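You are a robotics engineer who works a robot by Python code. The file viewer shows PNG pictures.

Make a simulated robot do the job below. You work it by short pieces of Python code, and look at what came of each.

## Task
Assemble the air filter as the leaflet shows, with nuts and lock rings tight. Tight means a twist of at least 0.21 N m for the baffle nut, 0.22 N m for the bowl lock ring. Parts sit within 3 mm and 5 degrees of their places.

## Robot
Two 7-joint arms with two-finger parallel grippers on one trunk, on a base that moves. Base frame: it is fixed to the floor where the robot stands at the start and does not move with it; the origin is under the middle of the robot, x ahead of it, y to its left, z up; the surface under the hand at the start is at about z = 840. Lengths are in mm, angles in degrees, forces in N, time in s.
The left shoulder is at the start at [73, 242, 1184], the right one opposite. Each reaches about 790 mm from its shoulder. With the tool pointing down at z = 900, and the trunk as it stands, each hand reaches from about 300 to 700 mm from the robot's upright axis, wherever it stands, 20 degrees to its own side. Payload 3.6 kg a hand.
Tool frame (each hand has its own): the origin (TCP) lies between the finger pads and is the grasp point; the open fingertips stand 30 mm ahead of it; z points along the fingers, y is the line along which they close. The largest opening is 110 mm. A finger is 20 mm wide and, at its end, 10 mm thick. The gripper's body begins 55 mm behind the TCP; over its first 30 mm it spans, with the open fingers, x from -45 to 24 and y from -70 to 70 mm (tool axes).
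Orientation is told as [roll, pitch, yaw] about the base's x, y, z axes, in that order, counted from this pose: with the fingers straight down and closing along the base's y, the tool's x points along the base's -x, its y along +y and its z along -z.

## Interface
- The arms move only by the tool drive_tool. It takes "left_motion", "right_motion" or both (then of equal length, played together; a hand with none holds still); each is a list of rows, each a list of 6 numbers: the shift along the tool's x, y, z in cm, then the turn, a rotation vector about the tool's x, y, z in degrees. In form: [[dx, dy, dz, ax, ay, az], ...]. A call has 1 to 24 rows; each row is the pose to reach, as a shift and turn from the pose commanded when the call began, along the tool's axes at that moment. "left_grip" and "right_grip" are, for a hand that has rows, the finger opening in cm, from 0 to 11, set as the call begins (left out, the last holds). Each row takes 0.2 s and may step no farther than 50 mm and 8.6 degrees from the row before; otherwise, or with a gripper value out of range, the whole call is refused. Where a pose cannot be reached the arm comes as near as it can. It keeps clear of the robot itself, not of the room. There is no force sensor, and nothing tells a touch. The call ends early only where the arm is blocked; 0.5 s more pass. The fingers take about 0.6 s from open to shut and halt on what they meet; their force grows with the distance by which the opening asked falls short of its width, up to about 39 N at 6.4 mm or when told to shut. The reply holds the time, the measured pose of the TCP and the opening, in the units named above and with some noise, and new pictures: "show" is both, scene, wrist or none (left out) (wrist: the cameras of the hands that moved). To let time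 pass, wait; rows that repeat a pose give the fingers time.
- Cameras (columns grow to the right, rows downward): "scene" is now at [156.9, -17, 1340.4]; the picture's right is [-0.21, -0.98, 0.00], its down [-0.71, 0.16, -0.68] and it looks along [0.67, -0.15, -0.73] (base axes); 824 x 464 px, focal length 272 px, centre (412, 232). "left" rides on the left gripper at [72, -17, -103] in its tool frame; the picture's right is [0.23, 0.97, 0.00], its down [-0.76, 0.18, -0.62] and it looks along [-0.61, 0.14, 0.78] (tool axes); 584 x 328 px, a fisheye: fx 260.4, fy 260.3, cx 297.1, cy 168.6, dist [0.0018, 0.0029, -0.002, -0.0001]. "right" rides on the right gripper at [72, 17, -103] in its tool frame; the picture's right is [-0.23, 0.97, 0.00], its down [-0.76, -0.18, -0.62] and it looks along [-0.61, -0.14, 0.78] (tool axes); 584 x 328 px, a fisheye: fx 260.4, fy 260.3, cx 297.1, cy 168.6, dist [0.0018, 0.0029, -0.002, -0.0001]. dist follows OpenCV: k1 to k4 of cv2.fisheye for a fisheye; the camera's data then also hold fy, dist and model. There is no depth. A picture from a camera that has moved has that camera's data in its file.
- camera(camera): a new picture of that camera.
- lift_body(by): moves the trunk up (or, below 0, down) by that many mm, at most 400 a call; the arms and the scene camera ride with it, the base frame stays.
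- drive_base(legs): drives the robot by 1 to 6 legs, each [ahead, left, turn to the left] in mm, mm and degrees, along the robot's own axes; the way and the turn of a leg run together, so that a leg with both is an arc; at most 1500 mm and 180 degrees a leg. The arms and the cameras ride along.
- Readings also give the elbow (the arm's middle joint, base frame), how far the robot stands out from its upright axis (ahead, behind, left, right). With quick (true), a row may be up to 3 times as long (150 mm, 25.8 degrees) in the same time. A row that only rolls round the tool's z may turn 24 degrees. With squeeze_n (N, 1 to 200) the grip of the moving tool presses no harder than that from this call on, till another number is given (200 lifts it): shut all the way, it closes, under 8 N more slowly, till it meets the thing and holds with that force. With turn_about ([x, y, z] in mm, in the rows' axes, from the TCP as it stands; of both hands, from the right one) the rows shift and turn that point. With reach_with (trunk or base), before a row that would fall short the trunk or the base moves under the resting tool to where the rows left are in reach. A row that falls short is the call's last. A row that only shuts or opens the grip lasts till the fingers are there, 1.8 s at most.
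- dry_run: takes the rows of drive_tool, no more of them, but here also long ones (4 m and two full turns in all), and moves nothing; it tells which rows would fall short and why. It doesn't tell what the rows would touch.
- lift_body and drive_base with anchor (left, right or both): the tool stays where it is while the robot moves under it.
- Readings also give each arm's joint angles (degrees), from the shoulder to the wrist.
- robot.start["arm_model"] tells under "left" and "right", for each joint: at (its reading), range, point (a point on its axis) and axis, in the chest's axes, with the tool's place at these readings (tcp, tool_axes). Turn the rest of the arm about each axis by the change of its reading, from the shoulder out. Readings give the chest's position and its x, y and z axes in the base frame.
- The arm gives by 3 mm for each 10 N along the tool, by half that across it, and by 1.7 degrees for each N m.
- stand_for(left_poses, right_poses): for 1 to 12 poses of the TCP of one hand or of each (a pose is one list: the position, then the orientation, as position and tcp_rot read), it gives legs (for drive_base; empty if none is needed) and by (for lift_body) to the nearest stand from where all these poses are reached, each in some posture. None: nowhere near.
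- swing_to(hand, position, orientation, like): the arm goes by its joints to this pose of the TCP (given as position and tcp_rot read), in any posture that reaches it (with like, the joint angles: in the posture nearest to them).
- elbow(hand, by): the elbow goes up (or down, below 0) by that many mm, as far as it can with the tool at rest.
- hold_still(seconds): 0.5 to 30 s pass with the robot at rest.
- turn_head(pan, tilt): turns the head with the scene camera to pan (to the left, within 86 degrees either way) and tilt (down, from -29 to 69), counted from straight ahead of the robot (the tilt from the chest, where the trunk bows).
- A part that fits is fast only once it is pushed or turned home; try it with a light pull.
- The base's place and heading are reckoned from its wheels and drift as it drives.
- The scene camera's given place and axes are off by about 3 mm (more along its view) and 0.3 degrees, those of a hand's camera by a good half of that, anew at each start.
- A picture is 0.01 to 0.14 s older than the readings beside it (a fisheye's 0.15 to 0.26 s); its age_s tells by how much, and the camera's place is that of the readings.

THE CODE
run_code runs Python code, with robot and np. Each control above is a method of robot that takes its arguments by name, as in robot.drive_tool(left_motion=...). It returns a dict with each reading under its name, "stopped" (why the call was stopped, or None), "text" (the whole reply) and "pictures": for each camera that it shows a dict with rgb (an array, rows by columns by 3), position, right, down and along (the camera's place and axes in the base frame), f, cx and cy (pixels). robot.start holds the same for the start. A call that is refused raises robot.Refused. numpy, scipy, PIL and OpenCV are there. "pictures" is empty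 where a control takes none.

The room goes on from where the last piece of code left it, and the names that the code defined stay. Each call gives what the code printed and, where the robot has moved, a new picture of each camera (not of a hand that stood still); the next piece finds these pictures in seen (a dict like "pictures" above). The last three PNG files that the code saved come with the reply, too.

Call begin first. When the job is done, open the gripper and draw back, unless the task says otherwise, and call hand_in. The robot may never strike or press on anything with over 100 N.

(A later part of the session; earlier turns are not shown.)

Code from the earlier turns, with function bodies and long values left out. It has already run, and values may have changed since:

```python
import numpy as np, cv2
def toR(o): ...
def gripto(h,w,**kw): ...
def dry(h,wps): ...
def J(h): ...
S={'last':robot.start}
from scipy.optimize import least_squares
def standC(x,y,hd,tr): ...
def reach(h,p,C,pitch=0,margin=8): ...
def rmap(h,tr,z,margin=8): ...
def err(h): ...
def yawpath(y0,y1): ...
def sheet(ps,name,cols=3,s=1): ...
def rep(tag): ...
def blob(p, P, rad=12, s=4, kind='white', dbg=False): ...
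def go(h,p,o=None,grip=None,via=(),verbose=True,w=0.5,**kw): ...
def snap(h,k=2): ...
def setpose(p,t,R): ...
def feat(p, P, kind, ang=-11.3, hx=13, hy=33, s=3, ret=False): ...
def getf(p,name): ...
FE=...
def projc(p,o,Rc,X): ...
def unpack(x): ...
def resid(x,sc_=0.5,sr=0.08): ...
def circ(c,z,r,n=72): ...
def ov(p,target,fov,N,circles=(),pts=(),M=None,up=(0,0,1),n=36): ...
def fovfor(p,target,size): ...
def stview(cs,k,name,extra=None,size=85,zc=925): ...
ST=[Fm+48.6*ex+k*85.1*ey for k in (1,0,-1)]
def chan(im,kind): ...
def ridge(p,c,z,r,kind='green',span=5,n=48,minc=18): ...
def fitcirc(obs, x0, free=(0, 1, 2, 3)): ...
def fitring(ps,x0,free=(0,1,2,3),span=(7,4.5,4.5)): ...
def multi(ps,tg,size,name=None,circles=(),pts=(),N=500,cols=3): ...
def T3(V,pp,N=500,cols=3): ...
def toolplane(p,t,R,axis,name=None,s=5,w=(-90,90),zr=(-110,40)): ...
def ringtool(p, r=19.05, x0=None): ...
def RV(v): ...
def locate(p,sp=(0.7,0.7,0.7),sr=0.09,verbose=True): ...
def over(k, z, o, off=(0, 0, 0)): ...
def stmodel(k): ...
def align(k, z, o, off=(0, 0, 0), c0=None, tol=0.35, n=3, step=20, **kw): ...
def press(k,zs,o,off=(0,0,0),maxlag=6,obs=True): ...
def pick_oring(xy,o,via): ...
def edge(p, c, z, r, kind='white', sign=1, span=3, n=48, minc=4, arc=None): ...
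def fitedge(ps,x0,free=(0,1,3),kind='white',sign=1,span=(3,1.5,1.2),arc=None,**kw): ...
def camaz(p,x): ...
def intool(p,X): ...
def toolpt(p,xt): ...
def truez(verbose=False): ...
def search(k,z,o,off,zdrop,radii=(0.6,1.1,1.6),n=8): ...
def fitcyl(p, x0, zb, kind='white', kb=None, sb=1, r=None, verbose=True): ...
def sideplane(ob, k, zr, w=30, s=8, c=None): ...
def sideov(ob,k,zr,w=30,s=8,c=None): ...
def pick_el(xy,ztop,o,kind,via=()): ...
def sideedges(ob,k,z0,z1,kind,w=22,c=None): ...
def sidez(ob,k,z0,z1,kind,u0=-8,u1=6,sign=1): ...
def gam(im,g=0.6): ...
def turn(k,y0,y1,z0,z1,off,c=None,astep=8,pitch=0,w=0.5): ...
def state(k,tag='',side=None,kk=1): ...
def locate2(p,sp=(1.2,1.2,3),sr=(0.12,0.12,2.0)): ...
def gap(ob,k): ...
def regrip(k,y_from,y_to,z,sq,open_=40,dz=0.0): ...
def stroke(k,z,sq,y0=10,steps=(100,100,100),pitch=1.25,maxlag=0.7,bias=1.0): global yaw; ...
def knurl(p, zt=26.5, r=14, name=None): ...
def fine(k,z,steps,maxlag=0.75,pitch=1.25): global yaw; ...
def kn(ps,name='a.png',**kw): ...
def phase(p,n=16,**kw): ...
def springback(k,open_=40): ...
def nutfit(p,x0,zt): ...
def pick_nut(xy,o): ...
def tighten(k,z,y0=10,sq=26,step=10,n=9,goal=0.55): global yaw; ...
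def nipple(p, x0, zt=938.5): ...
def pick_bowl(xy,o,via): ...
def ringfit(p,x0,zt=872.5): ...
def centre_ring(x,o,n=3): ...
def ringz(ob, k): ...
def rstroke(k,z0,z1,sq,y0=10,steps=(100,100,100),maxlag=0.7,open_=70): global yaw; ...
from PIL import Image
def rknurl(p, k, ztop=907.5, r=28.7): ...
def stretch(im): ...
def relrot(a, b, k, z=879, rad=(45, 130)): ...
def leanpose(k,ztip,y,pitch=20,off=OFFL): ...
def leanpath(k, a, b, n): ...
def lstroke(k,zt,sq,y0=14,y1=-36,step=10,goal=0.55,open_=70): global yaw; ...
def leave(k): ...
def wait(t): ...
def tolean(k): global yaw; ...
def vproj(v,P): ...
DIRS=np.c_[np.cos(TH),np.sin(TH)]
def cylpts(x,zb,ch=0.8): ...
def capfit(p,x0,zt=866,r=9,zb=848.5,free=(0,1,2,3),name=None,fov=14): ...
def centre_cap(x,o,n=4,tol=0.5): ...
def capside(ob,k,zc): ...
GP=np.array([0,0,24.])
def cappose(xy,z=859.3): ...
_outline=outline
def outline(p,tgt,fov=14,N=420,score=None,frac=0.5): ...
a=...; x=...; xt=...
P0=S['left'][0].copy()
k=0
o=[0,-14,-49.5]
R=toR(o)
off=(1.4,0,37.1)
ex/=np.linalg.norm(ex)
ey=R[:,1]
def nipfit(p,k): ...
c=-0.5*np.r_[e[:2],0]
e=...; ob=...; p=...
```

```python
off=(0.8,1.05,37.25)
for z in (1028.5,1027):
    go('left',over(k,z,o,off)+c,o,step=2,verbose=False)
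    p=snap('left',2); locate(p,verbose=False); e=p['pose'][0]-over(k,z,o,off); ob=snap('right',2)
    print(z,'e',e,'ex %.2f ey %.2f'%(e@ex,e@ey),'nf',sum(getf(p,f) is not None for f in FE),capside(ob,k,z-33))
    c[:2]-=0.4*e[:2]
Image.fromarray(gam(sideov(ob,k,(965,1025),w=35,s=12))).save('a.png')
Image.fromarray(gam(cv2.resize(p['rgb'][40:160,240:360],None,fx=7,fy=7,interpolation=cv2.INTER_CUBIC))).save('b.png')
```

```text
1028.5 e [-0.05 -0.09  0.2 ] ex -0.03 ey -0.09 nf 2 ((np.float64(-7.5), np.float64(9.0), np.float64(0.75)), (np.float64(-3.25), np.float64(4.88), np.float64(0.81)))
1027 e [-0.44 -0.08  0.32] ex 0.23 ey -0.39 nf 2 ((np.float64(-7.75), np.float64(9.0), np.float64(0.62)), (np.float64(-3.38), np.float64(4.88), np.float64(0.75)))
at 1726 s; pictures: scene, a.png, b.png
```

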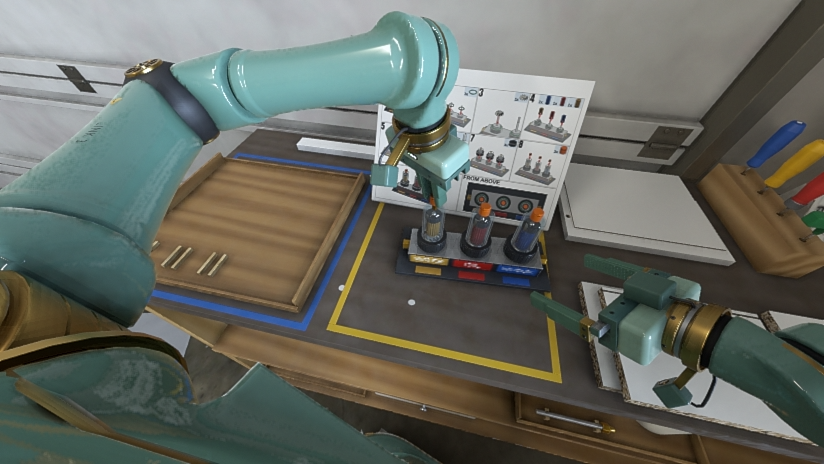

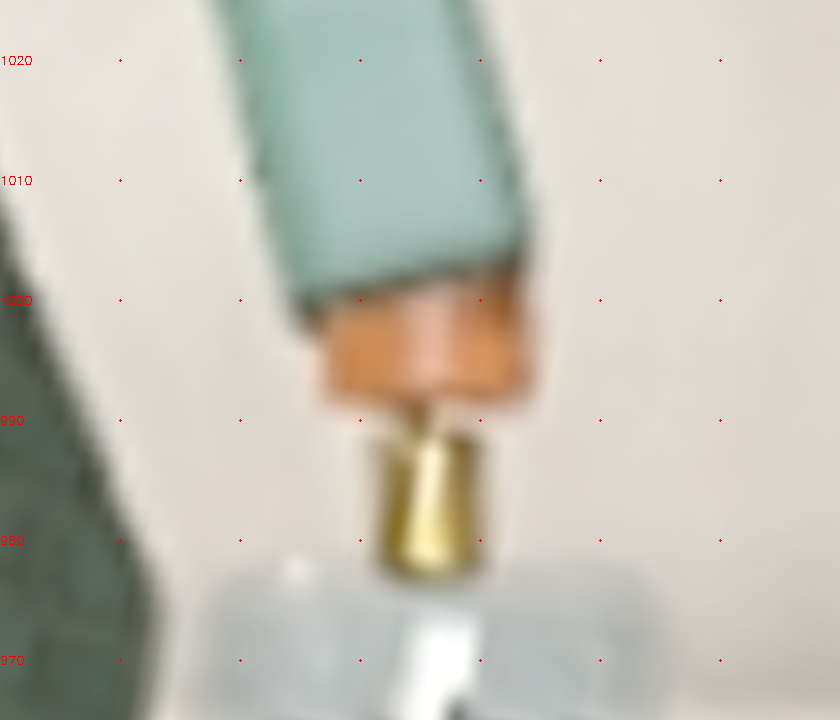

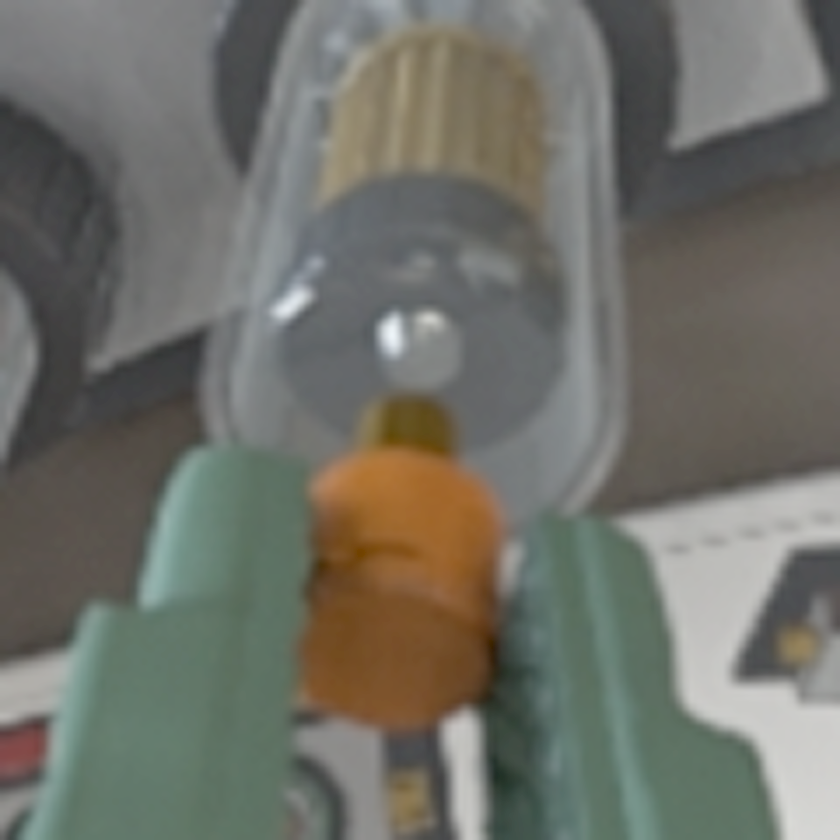

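```python
S['c']=c.copy()
L,Rr=press(k,[1024,1021,1018,1015.5,1013.5,1011.5,1009.5,1008],o,off,maxlag=3.8)
sheet([gam(sideov(q,k,(965,1015),w=25,s=8)) for q in Rr],'a.png',4)
```

```text
z 1024 true z 1024.7 read z 1025.5 e [-0.39  0.12  0.69] rot [-0.01  0.01 -0.  ] w 16.9
 z 1021 true z 1022.8 read z 1022.3 e [-0.26  0.23  1.83] rot [-0.01  0.01  0.  ] w 16.9
 z 1018 true z 1019.2 read z 1018.9 e [-0.3   0.27  1.24] rot [-0.01  0.01 -0.  ] w 16.9
 z 1015.5 true z 1016.9 read z 1016.5 e [-0.25  0.2   1.38] rot [-0.01  0.01  0.  ] w 16.9
 z 1013.5 true z 1015.4 read z 1015.8 e [-0.23  0.26  1.95] rot [-0.01  0.01 -0.01] w 16.9
 z 1011.5 true z 1014.3 read z 1015.2 e [-0.12 -0.06  2.85] rot [-0.02  0.    0.01] w 16.9
 z 1009.5 true z 1014.2 read z 1015.2 e [-0.11 -0.05  4.71] rot [-0.03  0.01  0.  ] w 16.9
at 1733 s; pictures: scene, left, a.png
```

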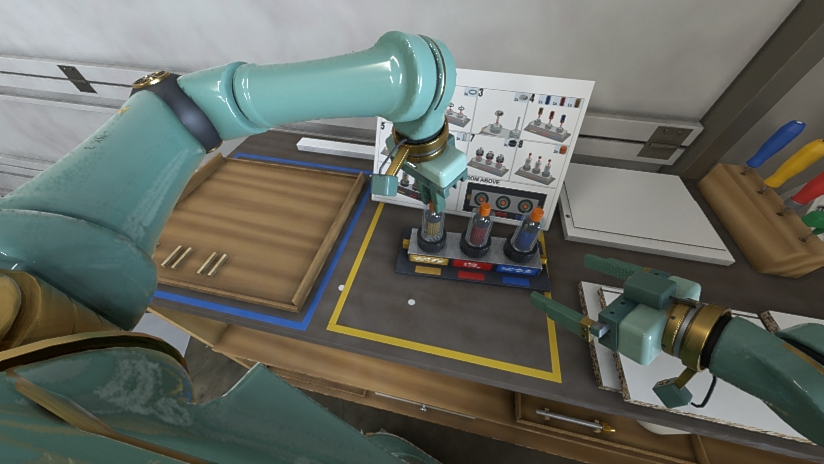

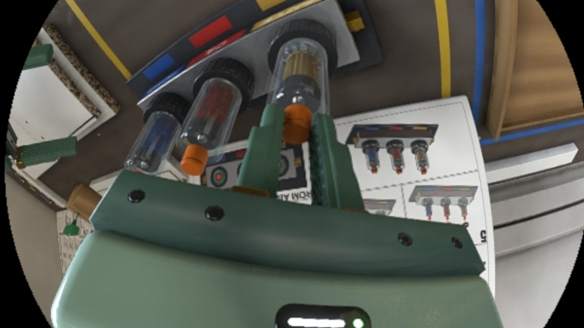

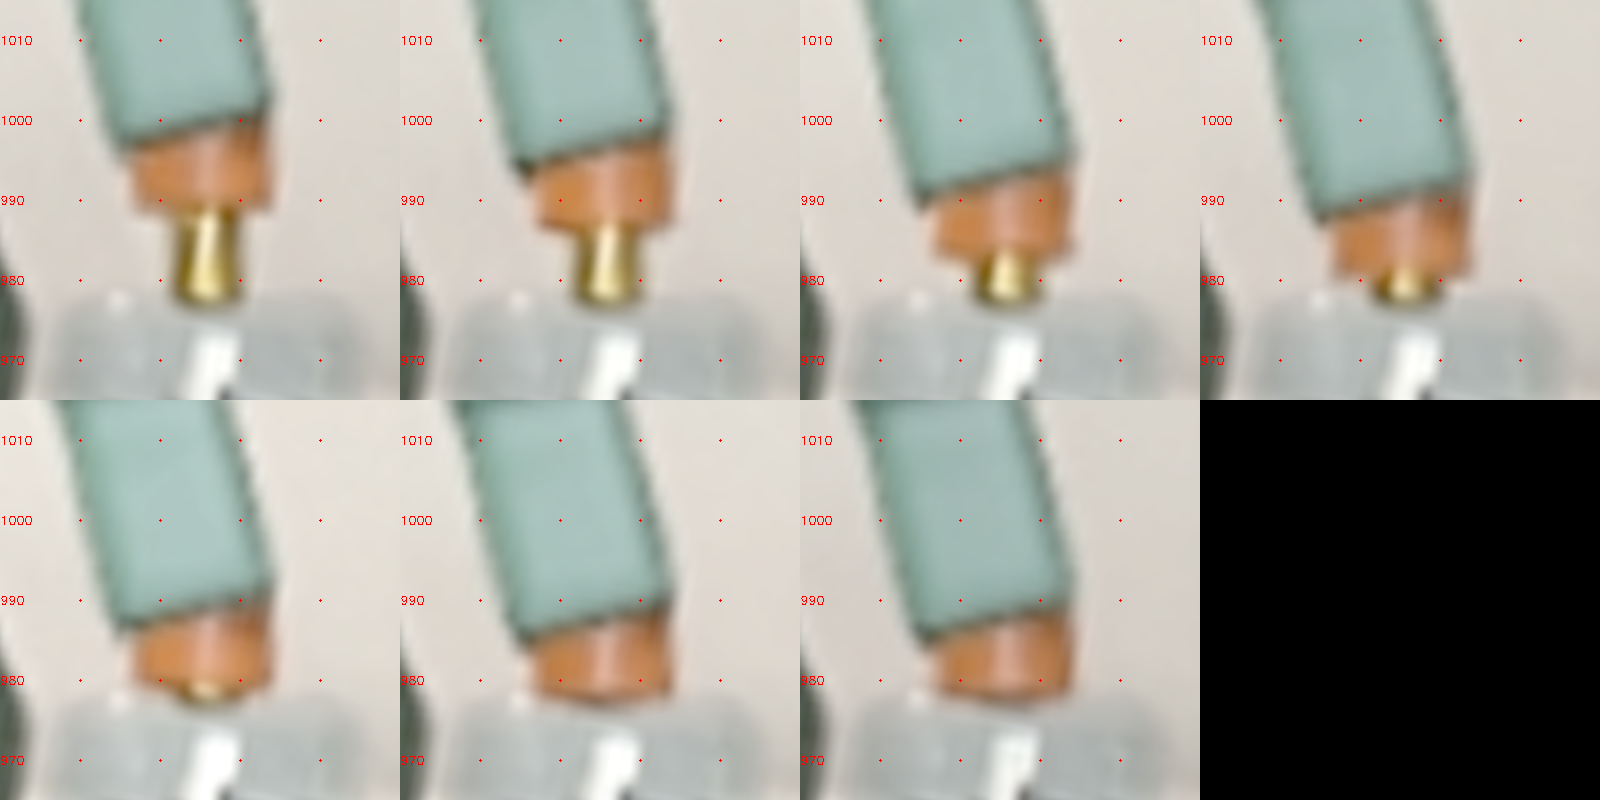

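```python
L,Rr=press(k,[1007.5,1013.5,1015.5,1009,1013],o,off,maxlag=9)
gripto('left',36,verbose=False); wait(0.6)
go('left',over(k,1060,o,off),o,step=8,verbose=False)
ob=snap('right',3)
sheet([gam(sideov(q,k,(965,1005),w=25,s=8)) for q in Rr+[ob]],'a.png',3)
sheet([gam(sideov(ob,kk_,(868,1005),w=42,s=5.5)) for kk_ in range(3)],'b.png',3)
```

```text
z 1007.5 true z 1013.8 read z 1015.2 e [ 0.55 -0.17  6.27] rot [-0.03 -0.02 -0.  ] w 16.9
 z 1013.5 true z 1013.7 read z 1015.3 e [0.   0.09 0.22] rot [-0.   -0.01 -0.02] w 16.9
 z 1015.5 true z 1013.4 read z 1013.9 e [-0.21  0.12 -2.15] rot [ 0.01 -0.   -0.03] w 16.9
 z 1009 true z 1013.6 read z 1013.8 e [ 0.65 -0.12  4.6 ] rot [-0.02 -0.03  0.02] w 16.9
 z 1013 true z 1013.4 read z 1013.9 e [ 0.36 -0.05  0.39] rot [-0.   -0.02  0.01] w 16.9
at 1742 s; pictures: scene, left, a.png, b.png
```

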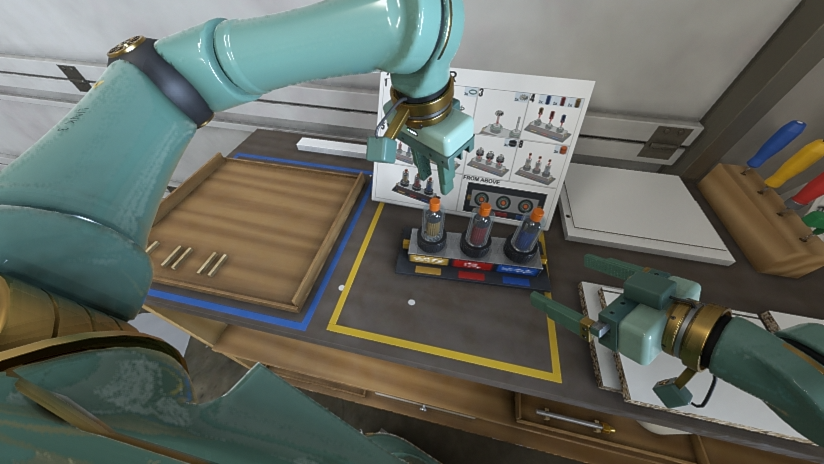

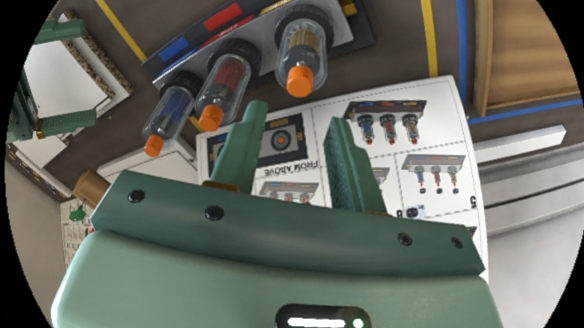

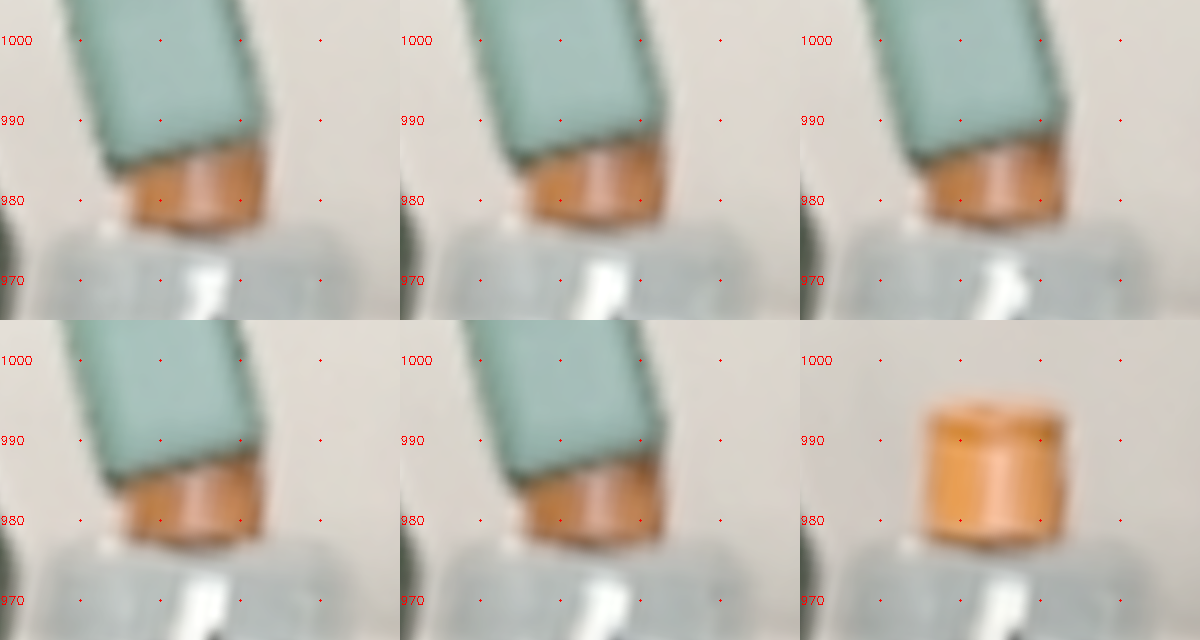

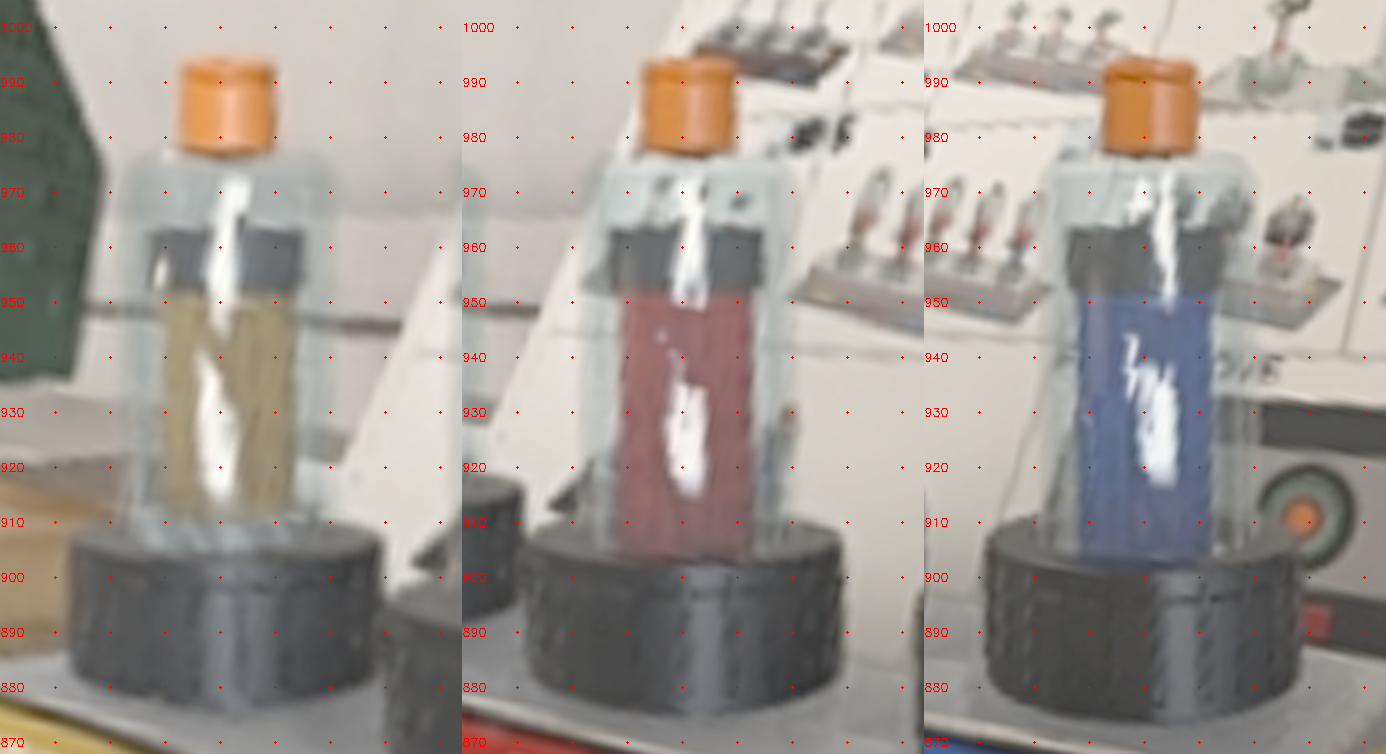

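```python
go('left',(560,-60,1070),[0,-14,-30],grip=80)
go('left',(520,120,1060),[0,0,-14])
Pr=S['right'][0]; Rr_=S['right'][1]
tgt=Pr-60*np.array([Rr_[0,2],Rr_[1,2],0])/np.linalg.norm(Rr_[:2,2])+[0,0,40]
dry('right',[(tgt,[0,-60,30])])
go('right',tgt,[0,-60,30],step=15)
wait(2)
sc=robot.camera(camera='scene')['pictures']['scene']
Image.fromarray(cv2.resize(sc['rgb'][55:300,360:610],None,fx=4.5,fy=4.5,interpolation=cv2.INTER_CUBIC)).save('a.png')
ob=snap('right',3)
Image.fromarray(cv2.resize(ob['rgb'][0:200,130:430],None,fx=4,fy=4,interpolation=cv2.INTER_CUBIC)).save('b.png')
print(S['stop'])
```

```text
left cmd [ 560.  -60. 1070.] [ -0. -14. -30.] err [2.6 1.2 4.4] [ 0.2   0.35 -0.1 ] w 79.7 j [ 109.   76.  -78.  133.  135. -119.   98.]
left cmd [ 520.  120. 1060.] [  0.   0. -14.] err [1.7 0.  2.6] [-0.05  0.22 -0.1 ] w 79.7 j [ 100.  108.  -68.  133.  156. -135.   94.]
every row is in reach
right cmd [ 348.04 -450.   1015.  ] [ -0. -60.  30.] err [ 1.06 -2.3  -2.1 ] [-0.14  0.04 -0.27] w 109.9 j [  85.   74.  -85.  142. -124.   33. -171.]
False
at 1750 s; pictures: scene, right, left, a.png, b.png
```

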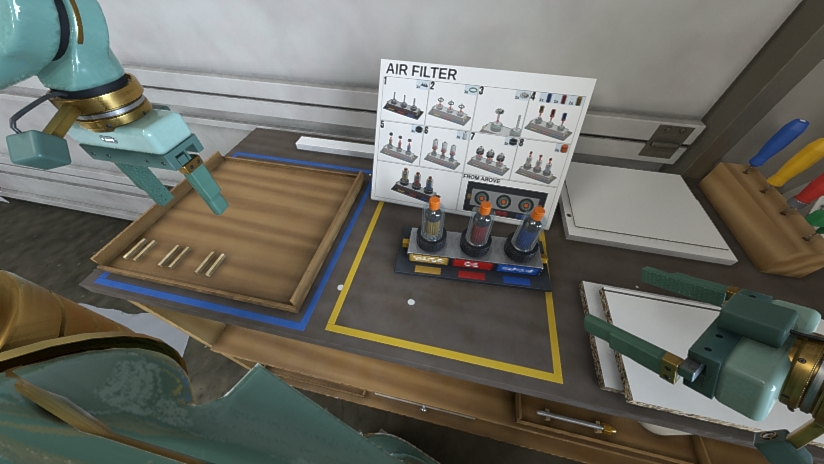

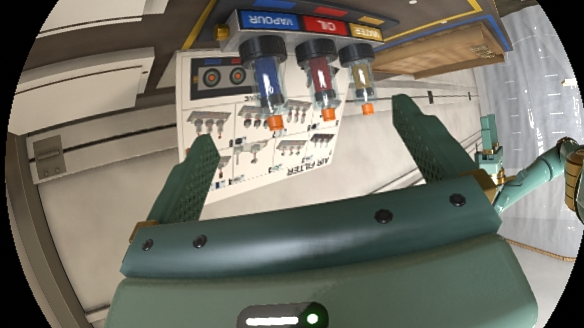

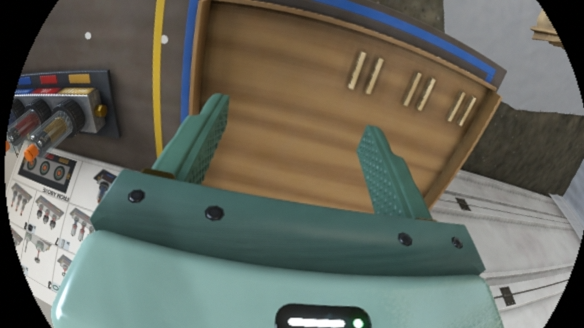

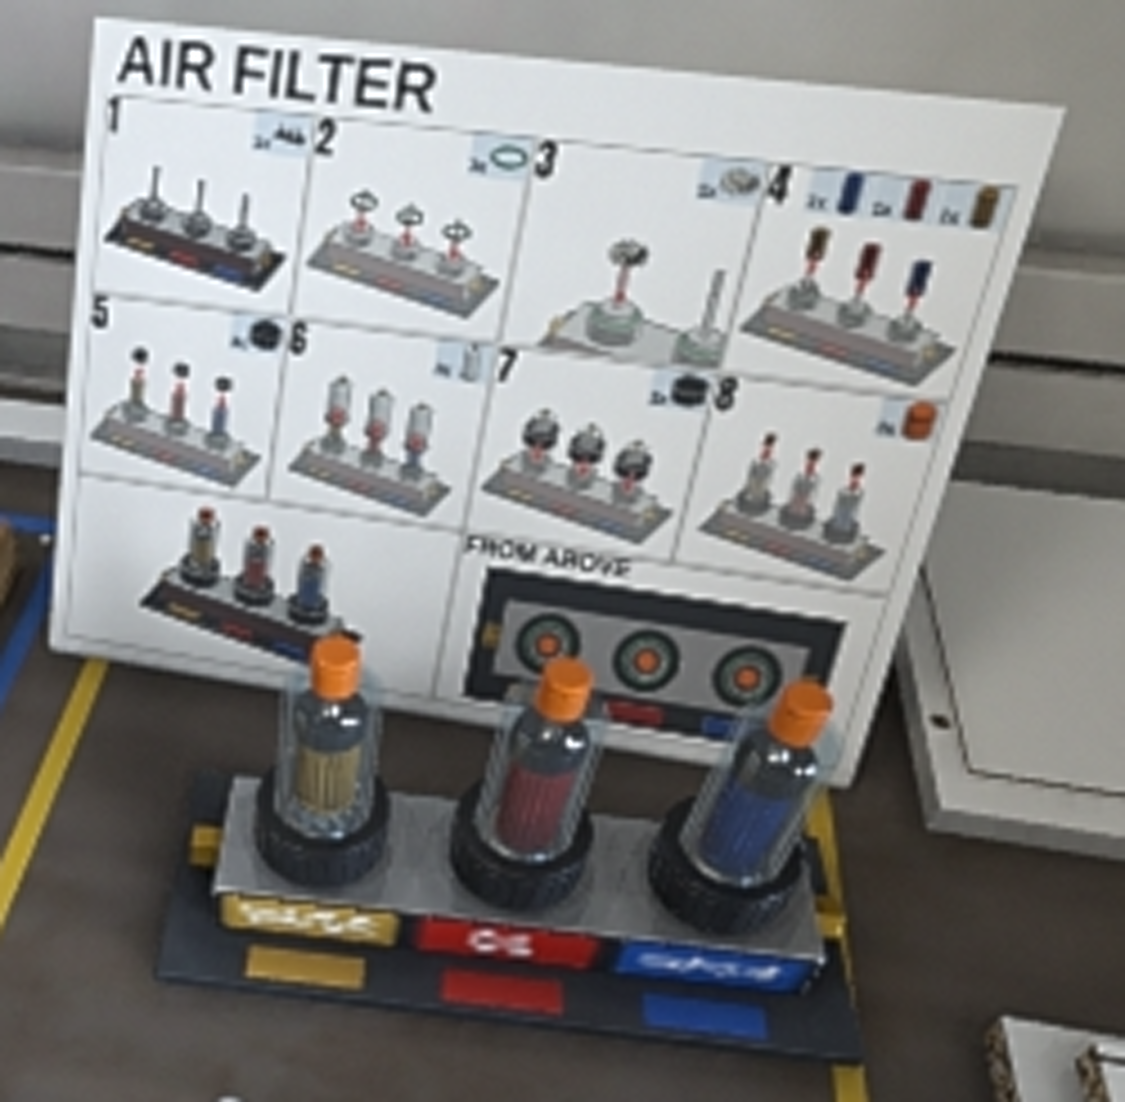

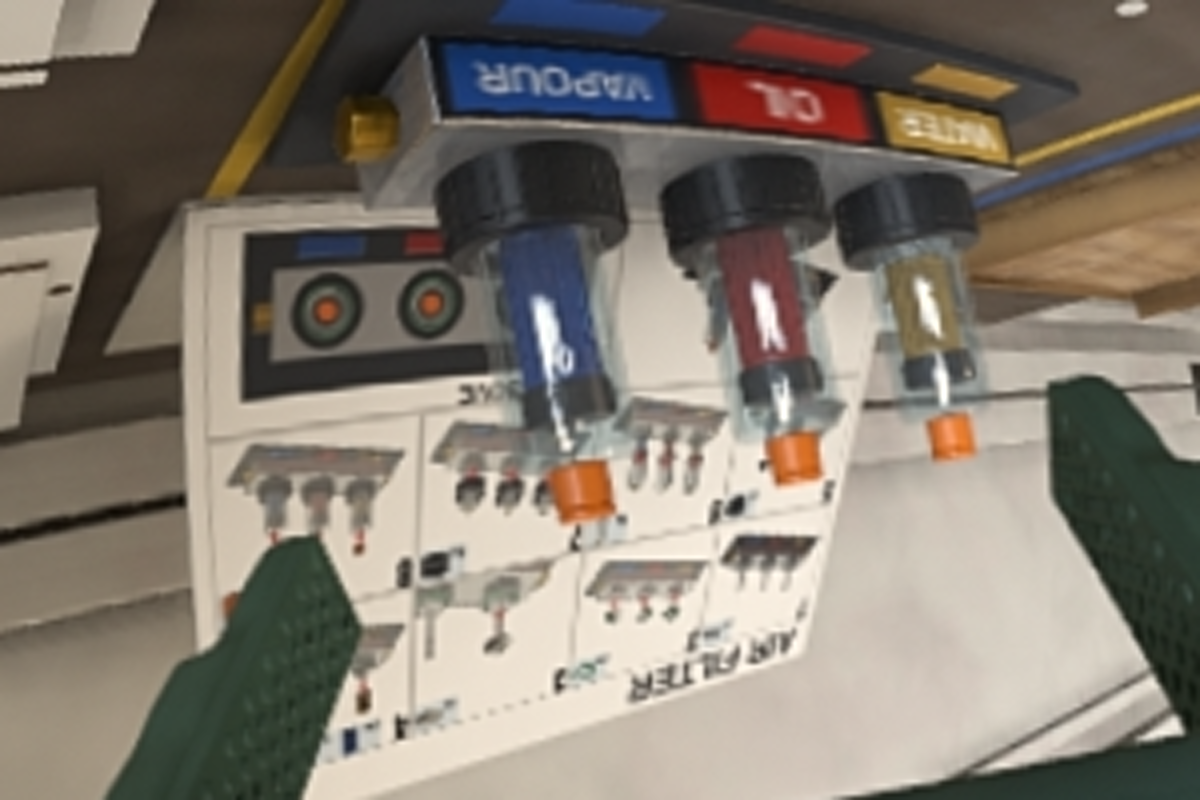

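Request:
hand_in()

```text
Handed in.
```

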